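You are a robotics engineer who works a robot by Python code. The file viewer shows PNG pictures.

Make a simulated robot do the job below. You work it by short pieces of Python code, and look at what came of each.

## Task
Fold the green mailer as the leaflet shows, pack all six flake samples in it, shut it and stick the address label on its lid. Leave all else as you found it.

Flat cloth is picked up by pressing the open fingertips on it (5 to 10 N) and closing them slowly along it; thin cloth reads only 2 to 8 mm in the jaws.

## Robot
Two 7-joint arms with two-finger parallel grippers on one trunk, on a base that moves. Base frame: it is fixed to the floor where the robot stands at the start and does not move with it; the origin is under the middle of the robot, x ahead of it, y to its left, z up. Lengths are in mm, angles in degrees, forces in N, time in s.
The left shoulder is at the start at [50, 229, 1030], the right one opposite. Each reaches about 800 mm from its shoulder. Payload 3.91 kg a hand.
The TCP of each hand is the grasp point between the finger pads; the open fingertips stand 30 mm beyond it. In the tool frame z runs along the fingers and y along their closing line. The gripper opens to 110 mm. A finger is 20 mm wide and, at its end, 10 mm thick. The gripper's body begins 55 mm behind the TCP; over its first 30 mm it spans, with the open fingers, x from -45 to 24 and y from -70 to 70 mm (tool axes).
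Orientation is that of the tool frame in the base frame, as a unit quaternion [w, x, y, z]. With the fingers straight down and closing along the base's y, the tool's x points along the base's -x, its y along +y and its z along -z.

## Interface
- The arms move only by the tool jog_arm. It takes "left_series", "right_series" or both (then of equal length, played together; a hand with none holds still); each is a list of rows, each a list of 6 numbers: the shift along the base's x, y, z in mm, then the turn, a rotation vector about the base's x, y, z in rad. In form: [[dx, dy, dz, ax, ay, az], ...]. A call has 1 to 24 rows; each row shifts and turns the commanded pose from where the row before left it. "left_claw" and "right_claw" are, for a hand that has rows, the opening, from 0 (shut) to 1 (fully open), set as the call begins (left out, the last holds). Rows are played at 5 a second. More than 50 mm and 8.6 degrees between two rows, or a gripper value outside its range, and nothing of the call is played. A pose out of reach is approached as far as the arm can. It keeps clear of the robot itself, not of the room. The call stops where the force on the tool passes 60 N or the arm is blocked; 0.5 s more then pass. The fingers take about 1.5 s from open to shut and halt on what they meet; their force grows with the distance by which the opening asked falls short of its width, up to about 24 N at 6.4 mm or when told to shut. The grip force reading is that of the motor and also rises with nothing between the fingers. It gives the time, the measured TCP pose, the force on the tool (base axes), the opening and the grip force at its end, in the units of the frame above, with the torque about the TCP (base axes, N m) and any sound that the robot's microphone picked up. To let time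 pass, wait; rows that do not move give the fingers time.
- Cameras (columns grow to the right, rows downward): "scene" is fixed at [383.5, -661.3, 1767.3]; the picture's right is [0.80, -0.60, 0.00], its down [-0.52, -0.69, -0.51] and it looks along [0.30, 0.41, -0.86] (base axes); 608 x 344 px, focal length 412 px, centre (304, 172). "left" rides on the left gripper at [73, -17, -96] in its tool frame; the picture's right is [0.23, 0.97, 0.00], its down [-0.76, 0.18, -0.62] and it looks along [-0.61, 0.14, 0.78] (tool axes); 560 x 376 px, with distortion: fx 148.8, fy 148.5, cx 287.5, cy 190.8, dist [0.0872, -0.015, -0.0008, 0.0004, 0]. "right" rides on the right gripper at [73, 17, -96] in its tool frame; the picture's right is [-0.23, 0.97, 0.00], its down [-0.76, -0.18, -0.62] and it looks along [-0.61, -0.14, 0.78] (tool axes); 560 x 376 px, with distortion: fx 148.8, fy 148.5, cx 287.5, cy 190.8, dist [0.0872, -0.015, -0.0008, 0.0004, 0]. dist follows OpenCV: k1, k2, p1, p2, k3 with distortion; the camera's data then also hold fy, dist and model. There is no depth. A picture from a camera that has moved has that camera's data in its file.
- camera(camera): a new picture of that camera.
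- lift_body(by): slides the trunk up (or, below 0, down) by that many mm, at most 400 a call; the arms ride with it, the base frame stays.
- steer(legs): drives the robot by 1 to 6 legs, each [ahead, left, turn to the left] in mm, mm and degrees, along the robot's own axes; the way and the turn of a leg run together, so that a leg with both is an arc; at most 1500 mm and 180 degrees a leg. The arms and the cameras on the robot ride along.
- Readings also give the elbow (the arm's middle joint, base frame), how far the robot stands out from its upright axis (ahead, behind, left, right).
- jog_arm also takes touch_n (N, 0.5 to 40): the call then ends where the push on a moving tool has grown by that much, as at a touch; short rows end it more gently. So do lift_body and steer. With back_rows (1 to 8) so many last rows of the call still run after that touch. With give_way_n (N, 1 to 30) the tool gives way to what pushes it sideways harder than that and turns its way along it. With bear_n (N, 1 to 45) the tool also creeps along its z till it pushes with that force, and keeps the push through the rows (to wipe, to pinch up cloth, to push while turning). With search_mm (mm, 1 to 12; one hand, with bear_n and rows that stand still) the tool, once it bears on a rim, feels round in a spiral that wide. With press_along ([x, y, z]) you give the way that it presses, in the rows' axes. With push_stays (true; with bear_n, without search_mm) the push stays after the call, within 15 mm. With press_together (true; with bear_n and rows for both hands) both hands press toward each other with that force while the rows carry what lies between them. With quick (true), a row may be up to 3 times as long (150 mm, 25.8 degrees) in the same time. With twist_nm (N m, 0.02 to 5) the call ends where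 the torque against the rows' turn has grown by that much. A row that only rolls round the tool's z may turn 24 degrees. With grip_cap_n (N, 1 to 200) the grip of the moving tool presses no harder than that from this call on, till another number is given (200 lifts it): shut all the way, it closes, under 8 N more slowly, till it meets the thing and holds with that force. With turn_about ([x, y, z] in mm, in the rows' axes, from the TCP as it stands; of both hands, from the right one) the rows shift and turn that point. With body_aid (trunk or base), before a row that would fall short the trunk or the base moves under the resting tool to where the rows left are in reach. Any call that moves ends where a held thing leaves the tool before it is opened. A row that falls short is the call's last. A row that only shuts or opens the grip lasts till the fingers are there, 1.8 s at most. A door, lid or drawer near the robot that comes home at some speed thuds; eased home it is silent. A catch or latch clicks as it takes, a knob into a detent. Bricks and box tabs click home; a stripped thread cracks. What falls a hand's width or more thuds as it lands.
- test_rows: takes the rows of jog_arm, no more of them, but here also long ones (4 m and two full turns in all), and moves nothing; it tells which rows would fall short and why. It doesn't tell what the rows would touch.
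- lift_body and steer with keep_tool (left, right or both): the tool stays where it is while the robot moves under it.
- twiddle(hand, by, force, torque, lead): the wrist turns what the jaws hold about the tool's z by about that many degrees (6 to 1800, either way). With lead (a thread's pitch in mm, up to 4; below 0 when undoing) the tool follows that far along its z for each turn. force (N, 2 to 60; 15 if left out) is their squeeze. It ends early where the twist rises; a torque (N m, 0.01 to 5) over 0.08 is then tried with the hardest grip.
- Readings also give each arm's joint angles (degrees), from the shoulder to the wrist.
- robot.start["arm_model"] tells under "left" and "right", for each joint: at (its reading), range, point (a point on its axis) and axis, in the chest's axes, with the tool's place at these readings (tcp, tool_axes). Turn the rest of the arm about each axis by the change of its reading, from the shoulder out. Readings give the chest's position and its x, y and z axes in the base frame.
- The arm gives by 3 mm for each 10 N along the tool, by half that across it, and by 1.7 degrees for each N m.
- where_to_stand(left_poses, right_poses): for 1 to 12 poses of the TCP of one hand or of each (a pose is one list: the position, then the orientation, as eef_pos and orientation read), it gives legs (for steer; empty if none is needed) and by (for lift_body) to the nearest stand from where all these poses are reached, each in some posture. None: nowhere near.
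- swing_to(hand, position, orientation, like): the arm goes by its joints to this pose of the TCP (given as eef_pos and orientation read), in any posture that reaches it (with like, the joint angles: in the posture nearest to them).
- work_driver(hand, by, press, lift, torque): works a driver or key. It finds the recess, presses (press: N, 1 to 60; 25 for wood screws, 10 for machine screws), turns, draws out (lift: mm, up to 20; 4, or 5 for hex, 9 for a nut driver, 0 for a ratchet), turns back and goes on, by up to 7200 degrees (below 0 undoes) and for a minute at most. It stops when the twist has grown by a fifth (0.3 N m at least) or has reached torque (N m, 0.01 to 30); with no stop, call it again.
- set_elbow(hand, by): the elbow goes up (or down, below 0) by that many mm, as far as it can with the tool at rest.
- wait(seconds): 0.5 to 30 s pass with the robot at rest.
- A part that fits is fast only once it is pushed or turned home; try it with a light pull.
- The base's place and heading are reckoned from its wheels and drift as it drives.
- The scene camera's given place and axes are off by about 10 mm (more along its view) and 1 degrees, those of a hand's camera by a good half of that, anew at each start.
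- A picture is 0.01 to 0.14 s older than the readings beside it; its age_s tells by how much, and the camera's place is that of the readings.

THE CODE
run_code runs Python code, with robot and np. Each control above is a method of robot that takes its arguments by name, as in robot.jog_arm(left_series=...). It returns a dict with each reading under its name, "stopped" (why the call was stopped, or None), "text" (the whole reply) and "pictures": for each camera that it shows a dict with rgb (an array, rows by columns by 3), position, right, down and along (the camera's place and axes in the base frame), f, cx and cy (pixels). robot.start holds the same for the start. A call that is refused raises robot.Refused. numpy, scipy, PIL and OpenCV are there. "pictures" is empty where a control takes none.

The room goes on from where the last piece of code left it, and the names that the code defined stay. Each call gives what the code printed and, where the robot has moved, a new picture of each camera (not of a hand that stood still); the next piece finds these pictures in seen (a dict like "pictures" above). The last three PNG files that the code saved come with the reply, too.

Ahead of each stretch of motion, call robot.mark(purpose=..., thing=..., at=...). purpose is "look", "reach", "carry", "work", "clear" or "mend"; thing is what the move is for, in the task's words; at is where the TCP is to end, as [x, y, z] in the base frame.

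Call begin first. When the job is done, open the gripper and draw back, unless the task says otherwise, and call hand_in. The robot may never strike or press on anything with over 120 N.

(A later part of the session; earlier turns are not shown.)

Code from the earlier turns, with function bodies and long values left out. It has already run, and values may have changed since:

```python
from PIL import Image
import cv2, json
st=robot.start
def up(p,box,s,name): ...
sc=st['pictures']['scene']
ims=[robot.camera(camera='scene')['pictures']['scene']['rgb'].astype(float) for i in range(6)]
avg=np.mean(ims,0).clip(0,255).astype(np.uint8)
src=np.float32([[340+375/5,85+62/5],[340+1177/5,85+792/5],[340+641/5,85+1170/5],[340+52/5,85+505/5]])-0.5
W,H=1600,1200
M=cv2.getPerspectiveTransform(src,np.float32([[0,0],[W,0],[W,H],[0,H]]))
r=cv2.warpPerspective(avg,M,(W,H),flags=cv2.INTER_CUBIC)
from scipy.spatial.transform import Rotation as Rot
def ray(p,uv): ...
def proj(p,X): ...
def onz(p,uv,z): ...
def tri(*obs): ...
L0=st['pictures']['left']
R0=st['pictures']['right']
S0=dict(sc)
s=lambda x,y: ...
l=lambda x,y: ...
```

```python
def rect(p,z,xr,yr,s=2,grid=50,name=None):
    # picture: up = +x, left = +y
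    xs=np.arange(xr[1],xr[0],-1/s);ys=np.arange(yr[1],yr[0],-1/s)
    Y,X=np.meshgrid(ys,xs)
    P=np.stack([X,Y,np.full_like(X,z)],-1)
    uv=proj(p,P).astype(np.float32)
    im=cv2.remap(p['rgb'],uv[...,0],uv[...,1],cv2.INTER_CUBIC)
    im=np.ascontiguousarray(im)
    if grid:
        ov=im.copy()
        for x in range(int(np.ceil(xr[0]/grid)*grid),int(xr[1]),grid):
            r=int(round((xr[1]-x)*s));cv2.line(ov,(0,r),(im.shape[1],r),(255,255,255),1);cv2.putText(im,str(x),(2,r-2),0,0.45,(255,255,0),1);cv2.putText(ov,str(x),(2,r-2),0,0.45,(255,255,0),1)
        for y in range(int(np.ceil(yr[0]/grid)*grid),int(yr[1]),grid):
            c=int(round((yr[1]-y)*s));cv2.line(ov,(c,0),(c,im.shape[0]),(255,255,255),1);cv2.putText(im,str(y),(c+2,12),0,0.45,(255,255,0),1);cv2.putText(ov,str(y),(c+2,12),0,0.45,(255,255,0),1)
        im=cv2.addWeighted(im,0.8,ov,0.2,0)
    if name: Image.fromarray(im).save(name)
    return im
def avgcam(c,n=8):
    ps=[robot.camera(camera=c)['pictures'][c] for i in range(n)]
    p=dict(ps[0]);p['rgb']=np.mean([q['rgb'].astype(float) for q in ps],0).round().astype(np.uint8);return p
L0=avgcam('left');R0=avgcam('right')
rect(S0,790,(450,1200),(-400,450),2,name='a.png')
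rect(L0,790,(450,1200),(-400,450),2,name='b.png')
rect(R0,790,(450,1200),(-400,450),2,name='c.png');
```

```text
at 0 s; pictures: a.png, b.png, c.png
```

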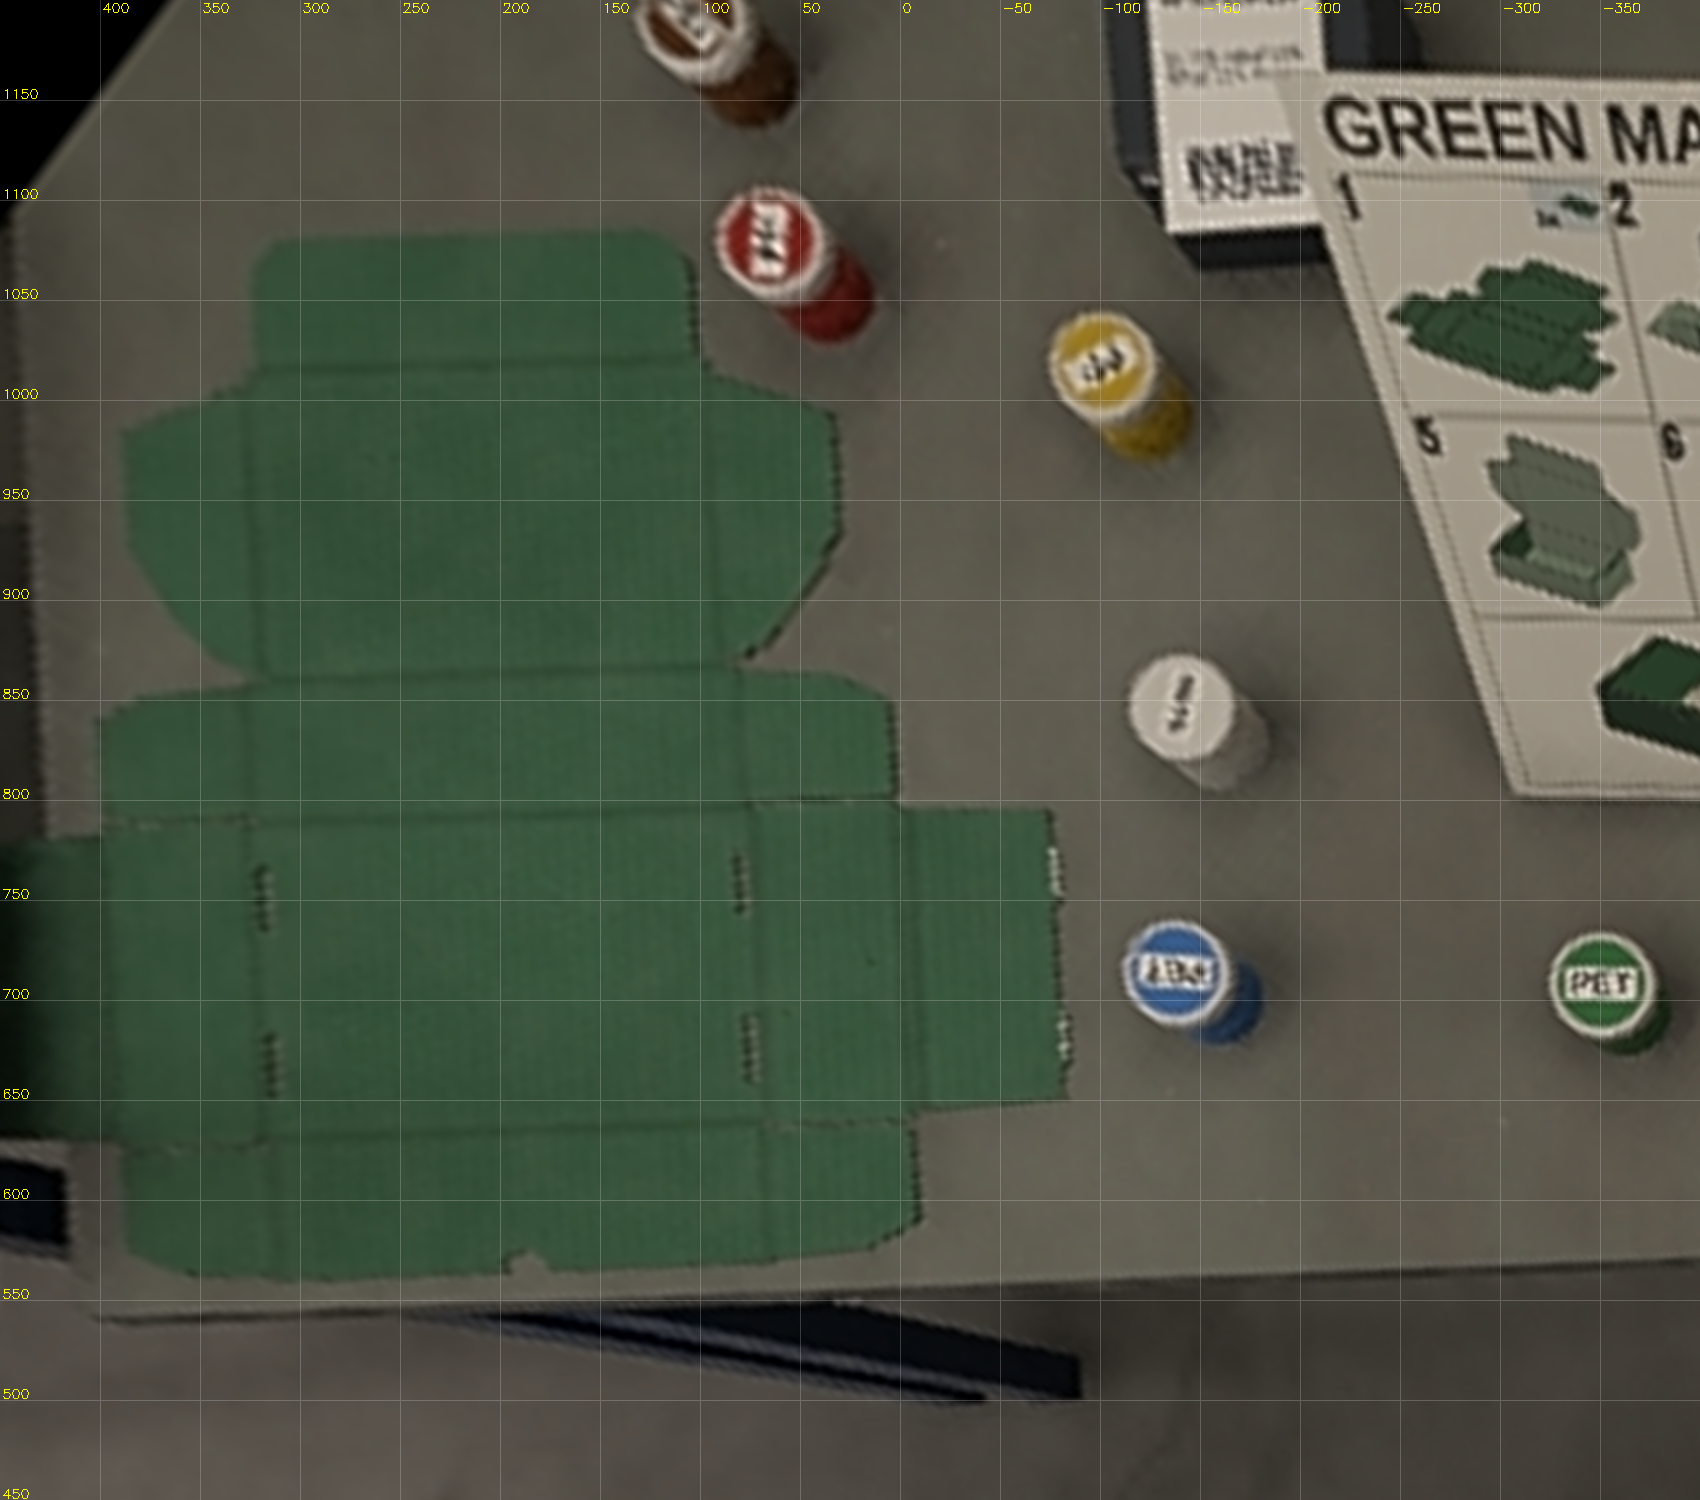

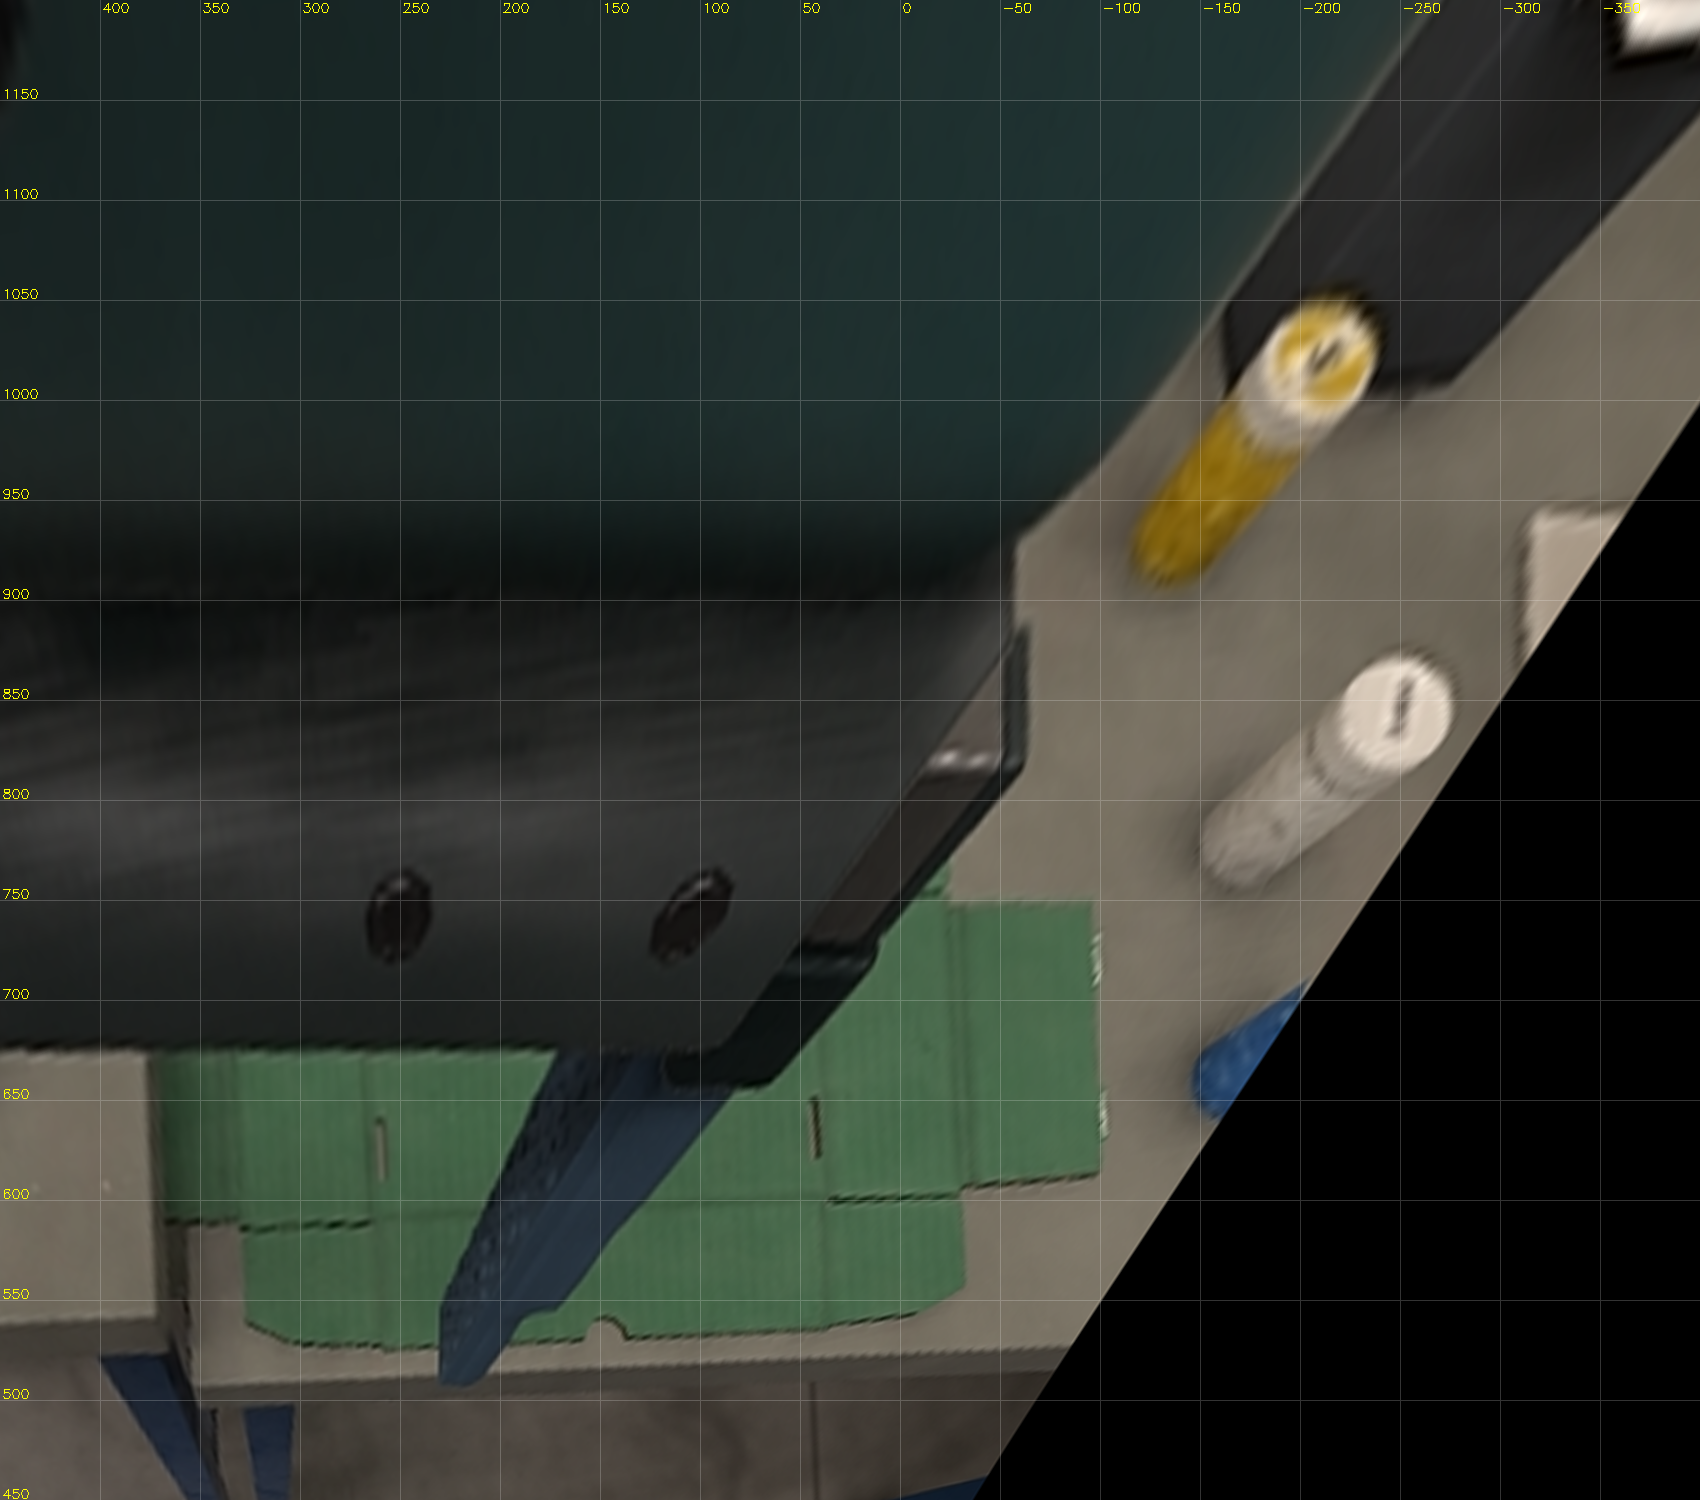

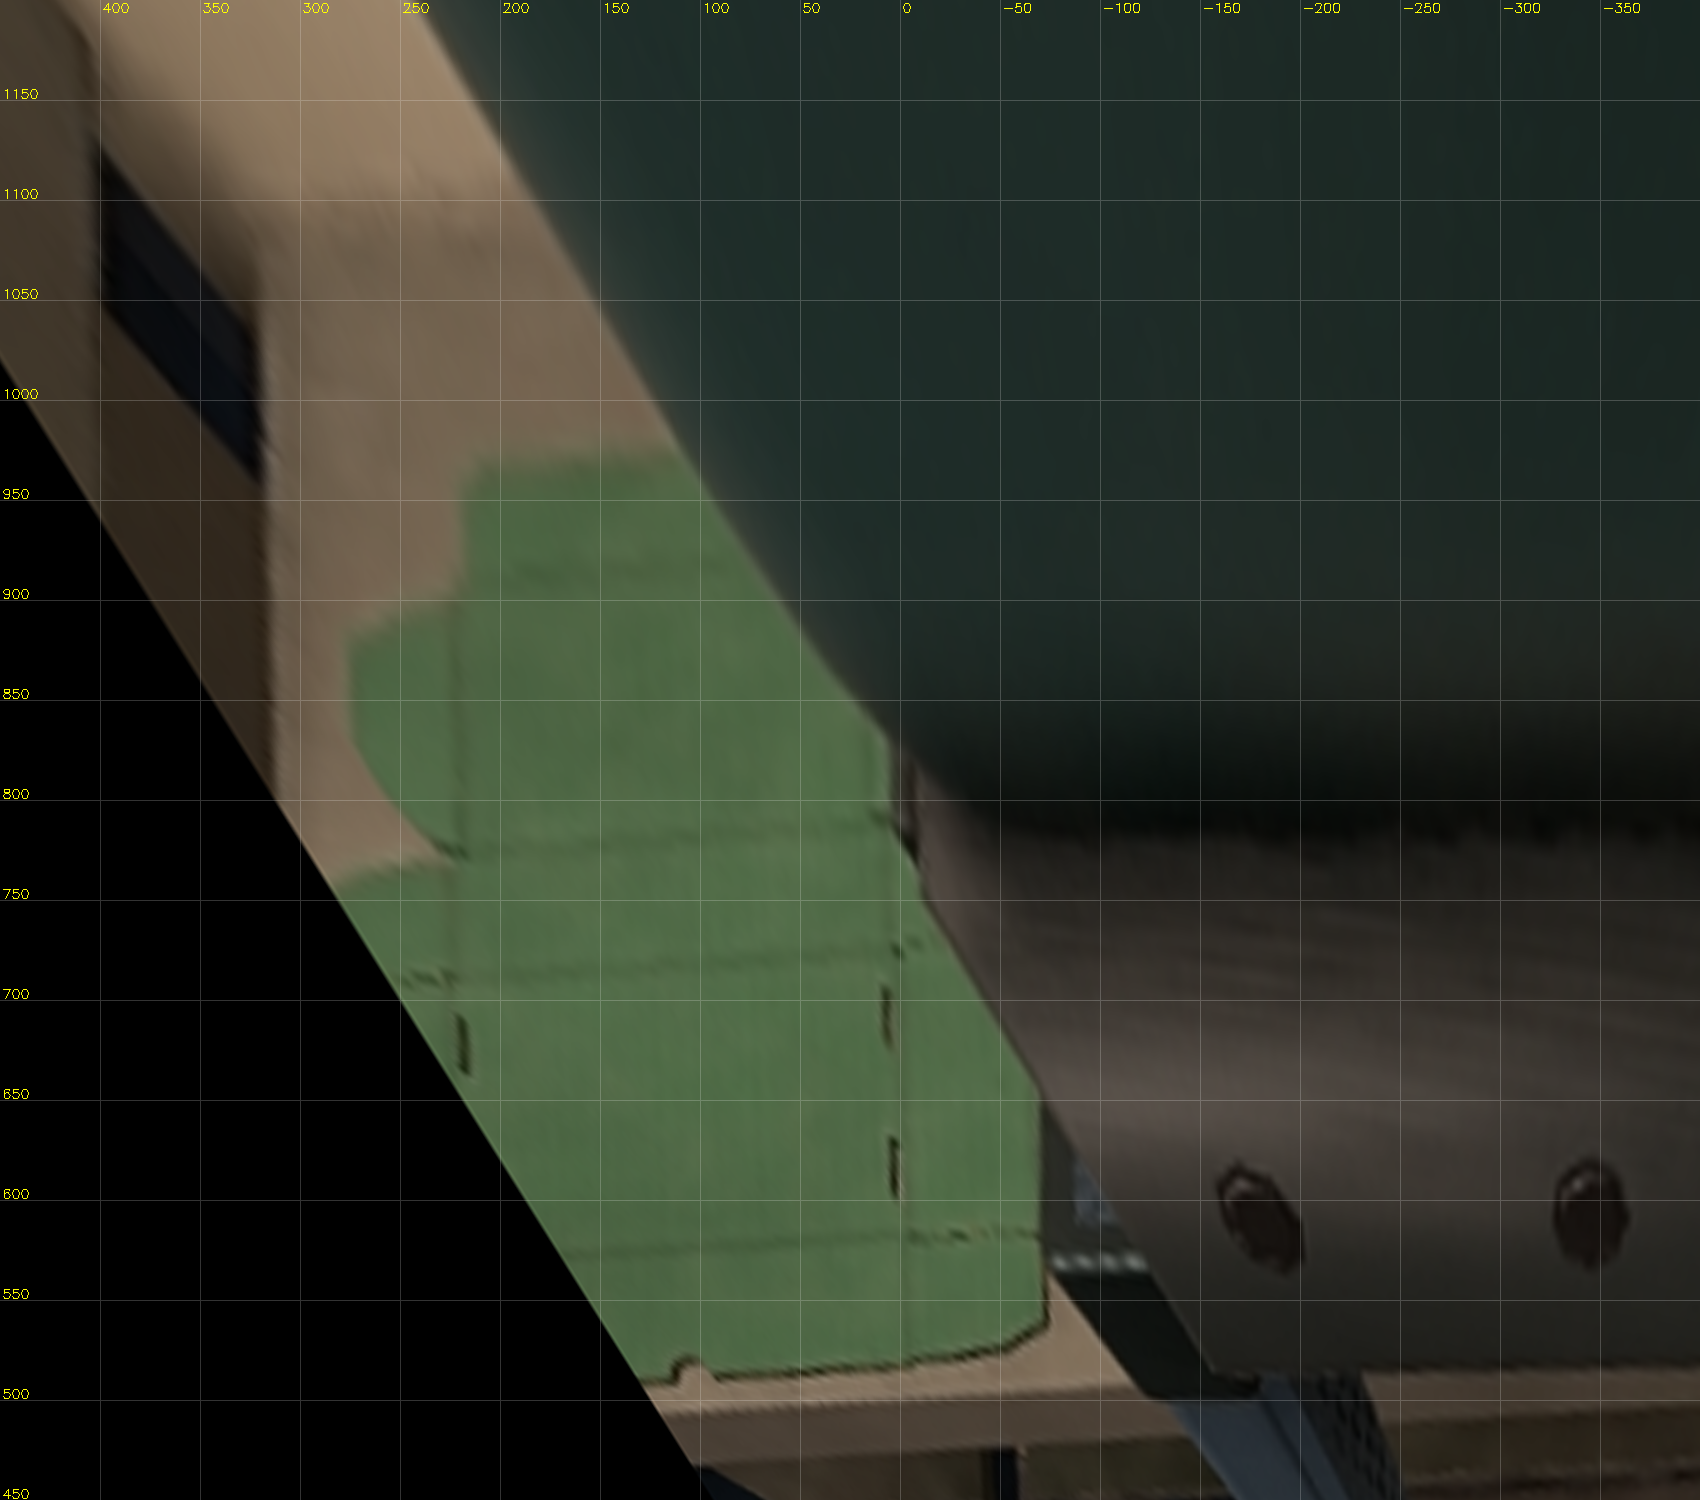

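```python
def q2R(q): return Rot.from_quat([q[1],q[2],q[3],q[0]]).as_matrix()
def R2q(R):
    x,y,z,w=Rot.from_matrix(R).as_quat();return [w,x,y,z]
def view(p,box,s,name,pts=(),lines=(),ticks=True):
    im=Image.fromarray(p['rgb']).crop(box); im=np.array(im.resize((im.width*s,im.height*s),Image.BICUBIC))
    f=lambda uv:(int(round((uv[0]+.5-box[0])*s)),int(round((uv[1]+.5-box[1])*s)))
    for X in pts:
        cv2.circle(im,f(proj(p,X)),3,(255,0,255),-1)
    for ln in lines:
        ln=np.array(ln,float)
        for a,b in zip(ln[:-1],ln[1:]):
            P=[f(proj(p,a+(b-a)*t)) for t in np.linspace(0,1,12)]
            cv2.polylines(im,[np.int32(P)],False,(255,255,0),1)
    Image.fromarray(im).save(name)
def tips(r,h):
    p=np.array(r[h+'_eef_pos']);R=q2R(r[h+'_orientation']);w=r[h+'_gripper_width']/2
    return [p+R@np.array([a,sg*(w+b),30]) for sg in(-1,1) for a in (-10,10) for b in (0,10)]
view(S0,(30,0,150,90),10,'a.png',tips(st,'left'))
view(S0,(110,250,230,344),10,'b.png',tips(st,'right'))
view(L0,(180,120,400,260),6,'c.png',tips(st,'left'))
```

```text
at 0 s; pictures: a.png, b.png, c.png
```

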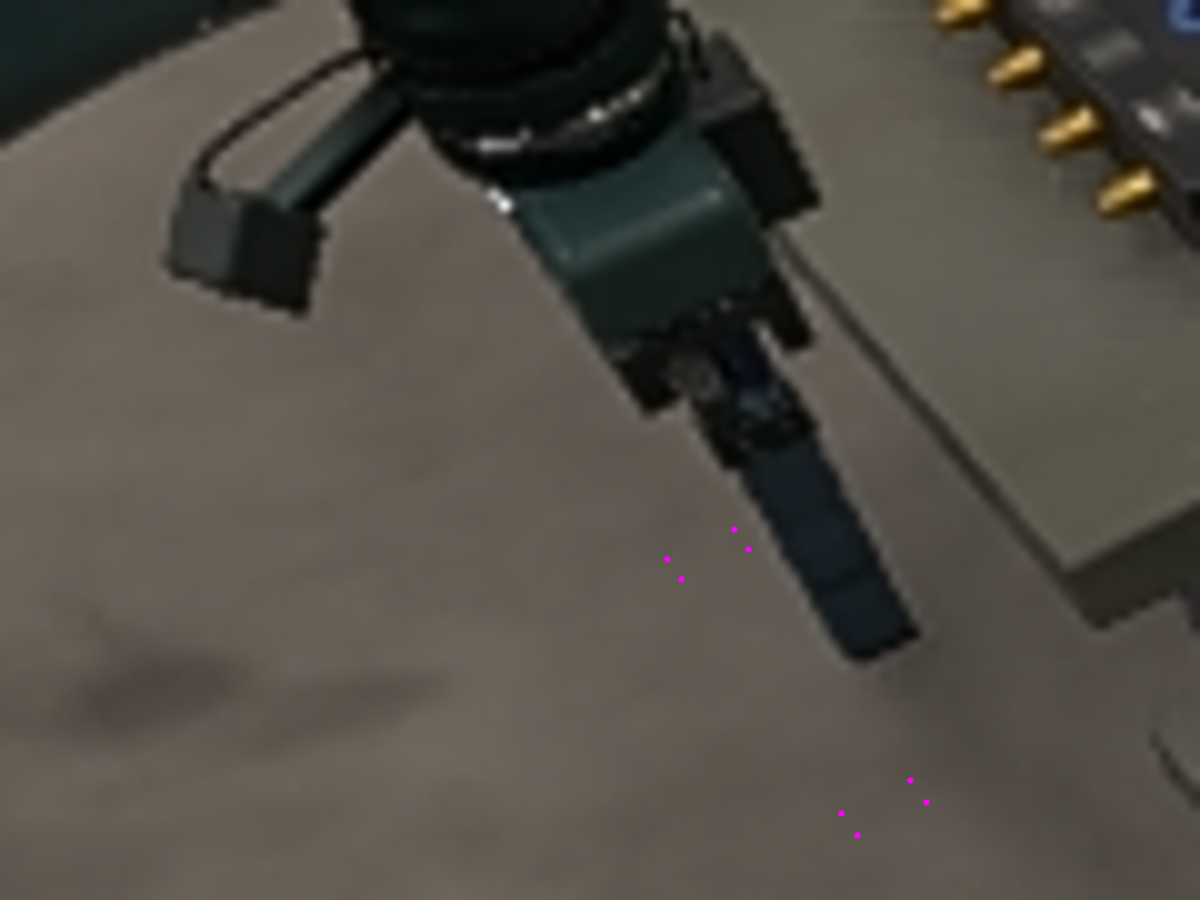

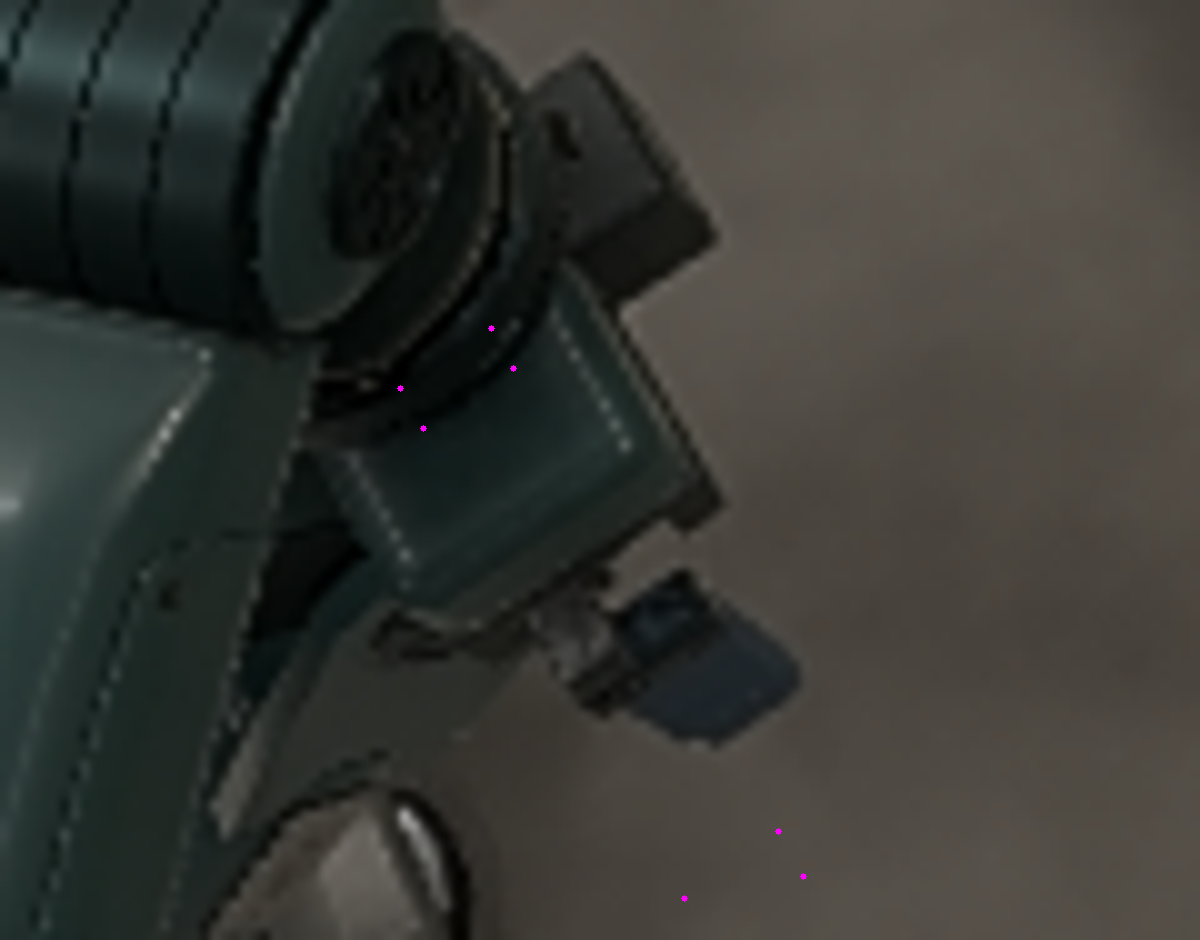

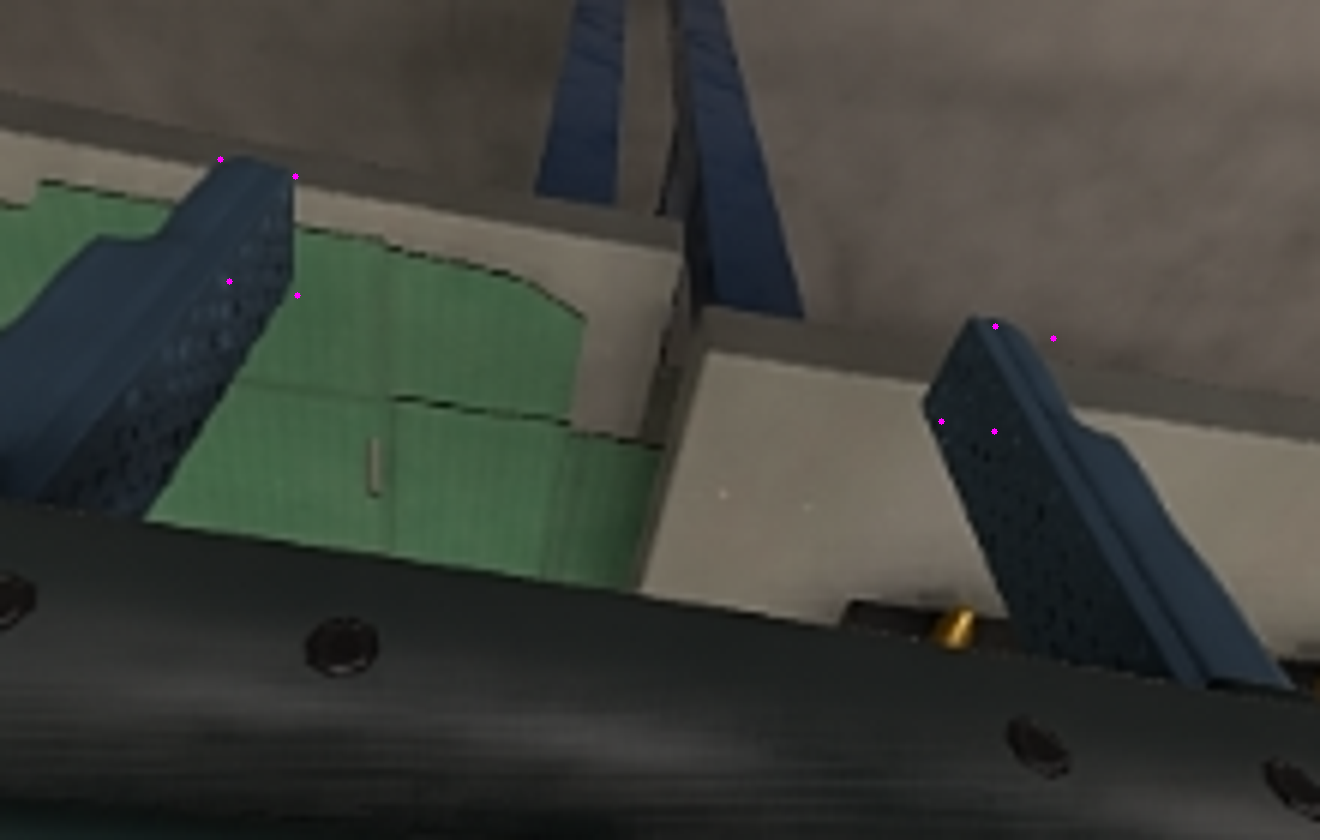

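```python
from scipy.optimize import least_squares
def rp(p,c,r,z=790,x1=1200,y1=450,s=2): return proj(p,np.array([x1-r/s,y1-c/s,z]))
Sf=dict(FR=(762,1121),FL=(268,1141),BR=(748,806),BL=(252,823),sFR=(751,1048),sBR=(741,882),sFL=(270,1066),sBL=(263,899),notch=(528,1251),rn=(1068,1098),rf=(1052,810),eR=(920,1221),eL=(127,1250),white=(1181,707),yellow=(1102,365),tc=(97,1318),hL=(262,681),lL=(122,432))
Lf=dict(FR=(824,1200),FL=(372,1220),sFR=(816,1127),sFL=(381,1149),notch=(604,1318),rn=(1100,1175),rf=(1092,903),eR=(965,1288),eL=(246,1321),white=(1397,713),yellow=(1322,362),tc=(200,1388))
Rf=dict(FR=(905,1237),BR=(895,950),BL=(455,978),sFR=(895,1168),sBR=(887,1016),sBL=(463,1045),notch=(690,1357),eR=(1048,1325),hL=(465,855),lL=(350,637))
OBS=[]
for cam,p,F in(('scene',S0,Sf),('left',L0,Lf),('right',R0,Rf)):
    for n,cr in F.items(): OBS.append((cam,p,n,rp(p,*cr),0.6))
def tp(r,h,v): return np.array(r[h+'_eef_pos'])+q2R(r[h+'_orientation'])@np.array(v,float)
FIX=[('scene',S0,tp(st,'left',[0,-64,30]),np.array([30+89.0-.5,65.0-.5]),1.0),('scene',S0,tp(st,'right',[0,-64,30]),np.array([110+75.7-.5,250+72.0-.5]),1.0)]
c6=lambda x,y:np.array([180+x/6-.5,120+y/6-.5])
FIX+=[('left',L0,tp(st,'left',[0,-55,30]),c6(294,228),1.5),('left',L0,tp(st,'left',[0,55,30]),c6(949,362),1.5)]
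def corr(p,c):
    q=dict(p);B=np.stack([p['right'],p['down'],p['along']],1)
    U,_,Vt=np.linalg.svd(B);B=U@Vt
    B2=B@Rot.from_rotvec(c[:3]).as_matrix()
    q['right'],q['down'],q['along']=B2.T;q['position']=p['position']+B@c[3:6];return q
CAMS=['scene','left','right']
PRI={'scene':np.array([.025,.025,.025,10,10,25]),'left':np.array([.01,.01,.01,4,4,6]),'right':np.array([.01,.01,.01,4,4,6])}
def BA(OBS,FIX,free=('white','yellow'),zfix=None):
    names=sorted({o[2] for o in OBS})
    x0=[np.zeros(18),[770.]]
    for n in names:
        o=[o for o in OBS if o[2]==n][-1]; x0.append(onz(o[1],o[3],800 if n in free else 770))
    x0=np.concatenate(x0)
    def res(x):
        C={c:x[6*i:6*i+6] for i,c in enumerate(CAMS)};z=x[18];P={n:x[19+3*i:22+3*i] for i,n in enumerate(names)}
        r=[C[c]/PRI[c] for c in CAMS]
        cache={}
        def cp(cam,p):
            if id(p) not in cache: cache[id(p)]=corr(p,C[cam])
            return cache[id(p)]
        for cam,p,n,uv,sg in OBS: r.append((proj(cp(cam,p),P[n])-uv)/sg)
        for cam,p,X,uv,sg in FIX: r.append((proj(cp(cam,p),X)-uv)/sg)
        for n in names:
            if n not in free: r.append([(P[n][2]-z+(2 if n=='tc' else 0))/0.7])
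        if zfix: r.append([(z-zfix)/.5])
        return np.concatenate(r)
    so=least_squares(res,x0,loss='soft_l1',x_scale='jac');x=so.x
    print('cost',so.cost,'z',x[18],'sd z',np.sqrt(np.linalg.inv(so.jac.T@so.jac)[18,18]))
    C={c:x[6*i:6*i+6] for i,c in enumerate(CAMS)}
    for c in CAMS: print(c,np.degrees(C[c][:3]).round(2).tolist(),C[c][3:])
    return C,x[18],{n:x[19+3*i:22+3*i] for i,n in enumerate(names)}
CC,ZB,PT=BA(OBS,FIX)
for n,v in PT.items(): print(n,v)
rect(corr(S0,CC['scene']),ZB,(450,1250),(-400,450),2,name='a.png');
```

```text
cost 7.748100645936889 z 781.4944896689115 sd z 3.0375210262897148
scene [-2.01, -0.29, -0.23] [ 5.4  2.6 -0.3]
left [0.27, -0.12, -0.17] [ 2.1  2.7 -3.4]
right [-0.2, 0.11, 0.41] [ 6.2  3.5 -4.3]
BL [752.6 268.4 781.5]
BR [764.8  31.4 781.5]
FL [598.6 263.  781.5]
FR [610.4  25.5 781.6]
eL [545.2 329.2 781.6]
eR [564.2 -49.5 781.2]
hL [820.4 263.7 781.5]
lL [938.8 326.7 781.5]
notch [547.5 141.  781.4]
rf [ 765.6 -114.8  781.5]
rn [ 624.4 -121.   781.3]
sBL [716.2 263.7 781.5]
sBR [728.1  35.2 781.6]
sFL [634.9 259.1 781.7]
sFR [647.2  30.7 781.7]
tc [511.8 352.3 779.3]
white [ 800.1 -196.3  819.2]
yellow [ 958.4 -160.8  819.2]
at 0 s; pictures: a.png
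```

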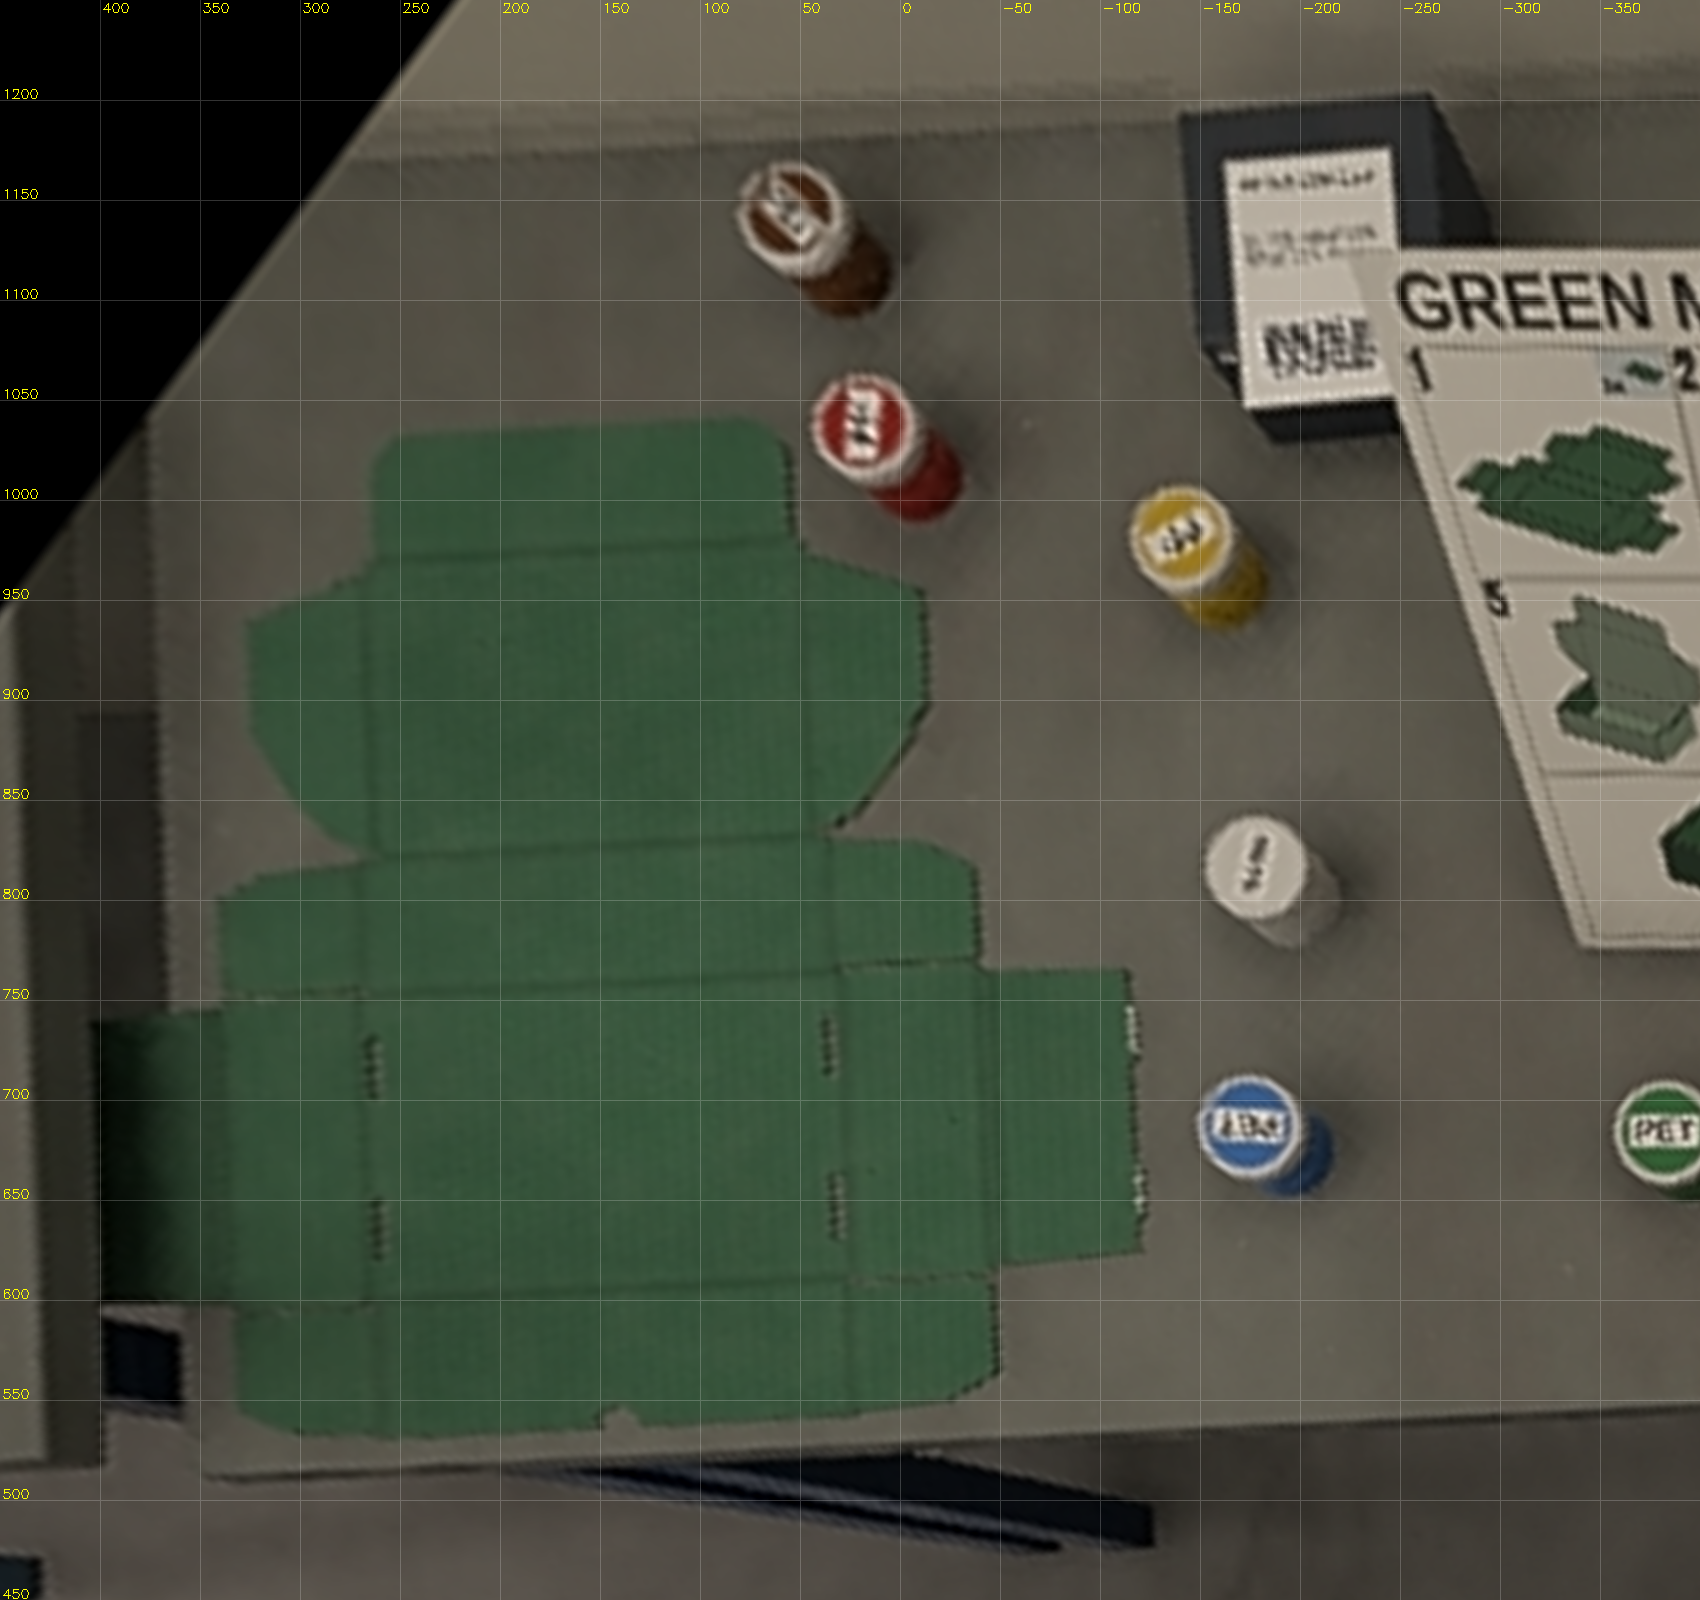

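```python
def C(p,cam): return corr(p,CC[cam])
Sc,Lc,Rc=C(S0,'scene'),C(L0,'left'),C(R0,'right')
# neighbour table corner
print('nb top corner',tri((Sc,(30+106.8-.5,57.2-.5)),(Lc,c6(709,351))))
print('nb under corner',tri((Sc,(30+110-.5,62.8-.5)),(Lc,c6(706,307))))
for n,uv in dict(blue=s(735,802),white=s(924,686),yellow=s(1101,510),red=s(1008,310),brown=s(1097,207),green=(332.6,217.3)).items():
    print(n,onz(Sc,uv,819.2))
view(S0,(0,120,304,344),5,'a.png')
g=lambda p:dict(p,rgb=(255*(p['rgb']/255.)**0.6).astype(np.uint8))
view(g(R0),(0,0,560,376),3,'b.png')
view(g(L0),(0,0,560,376),3,'c.png')
```

```text
nb top corner (array([512.8, 363.6, 838.1]), [0.2, 0.2])
nb under corner (array([513.5, 364.3, 812.5]), [0.9, 0.9])
blue [ 675.4 -193.4  819.2]
white [ 801.4 -195.1  819.2]
yellow [ 957.9 -160.   819.2]
red [1011.7   -8.2  819.2]
brown [1111.6   26.   819.2]
green [ 672.  -395.2  819.2]
at 0 s; pictures: a.png, b.png, c.png
```

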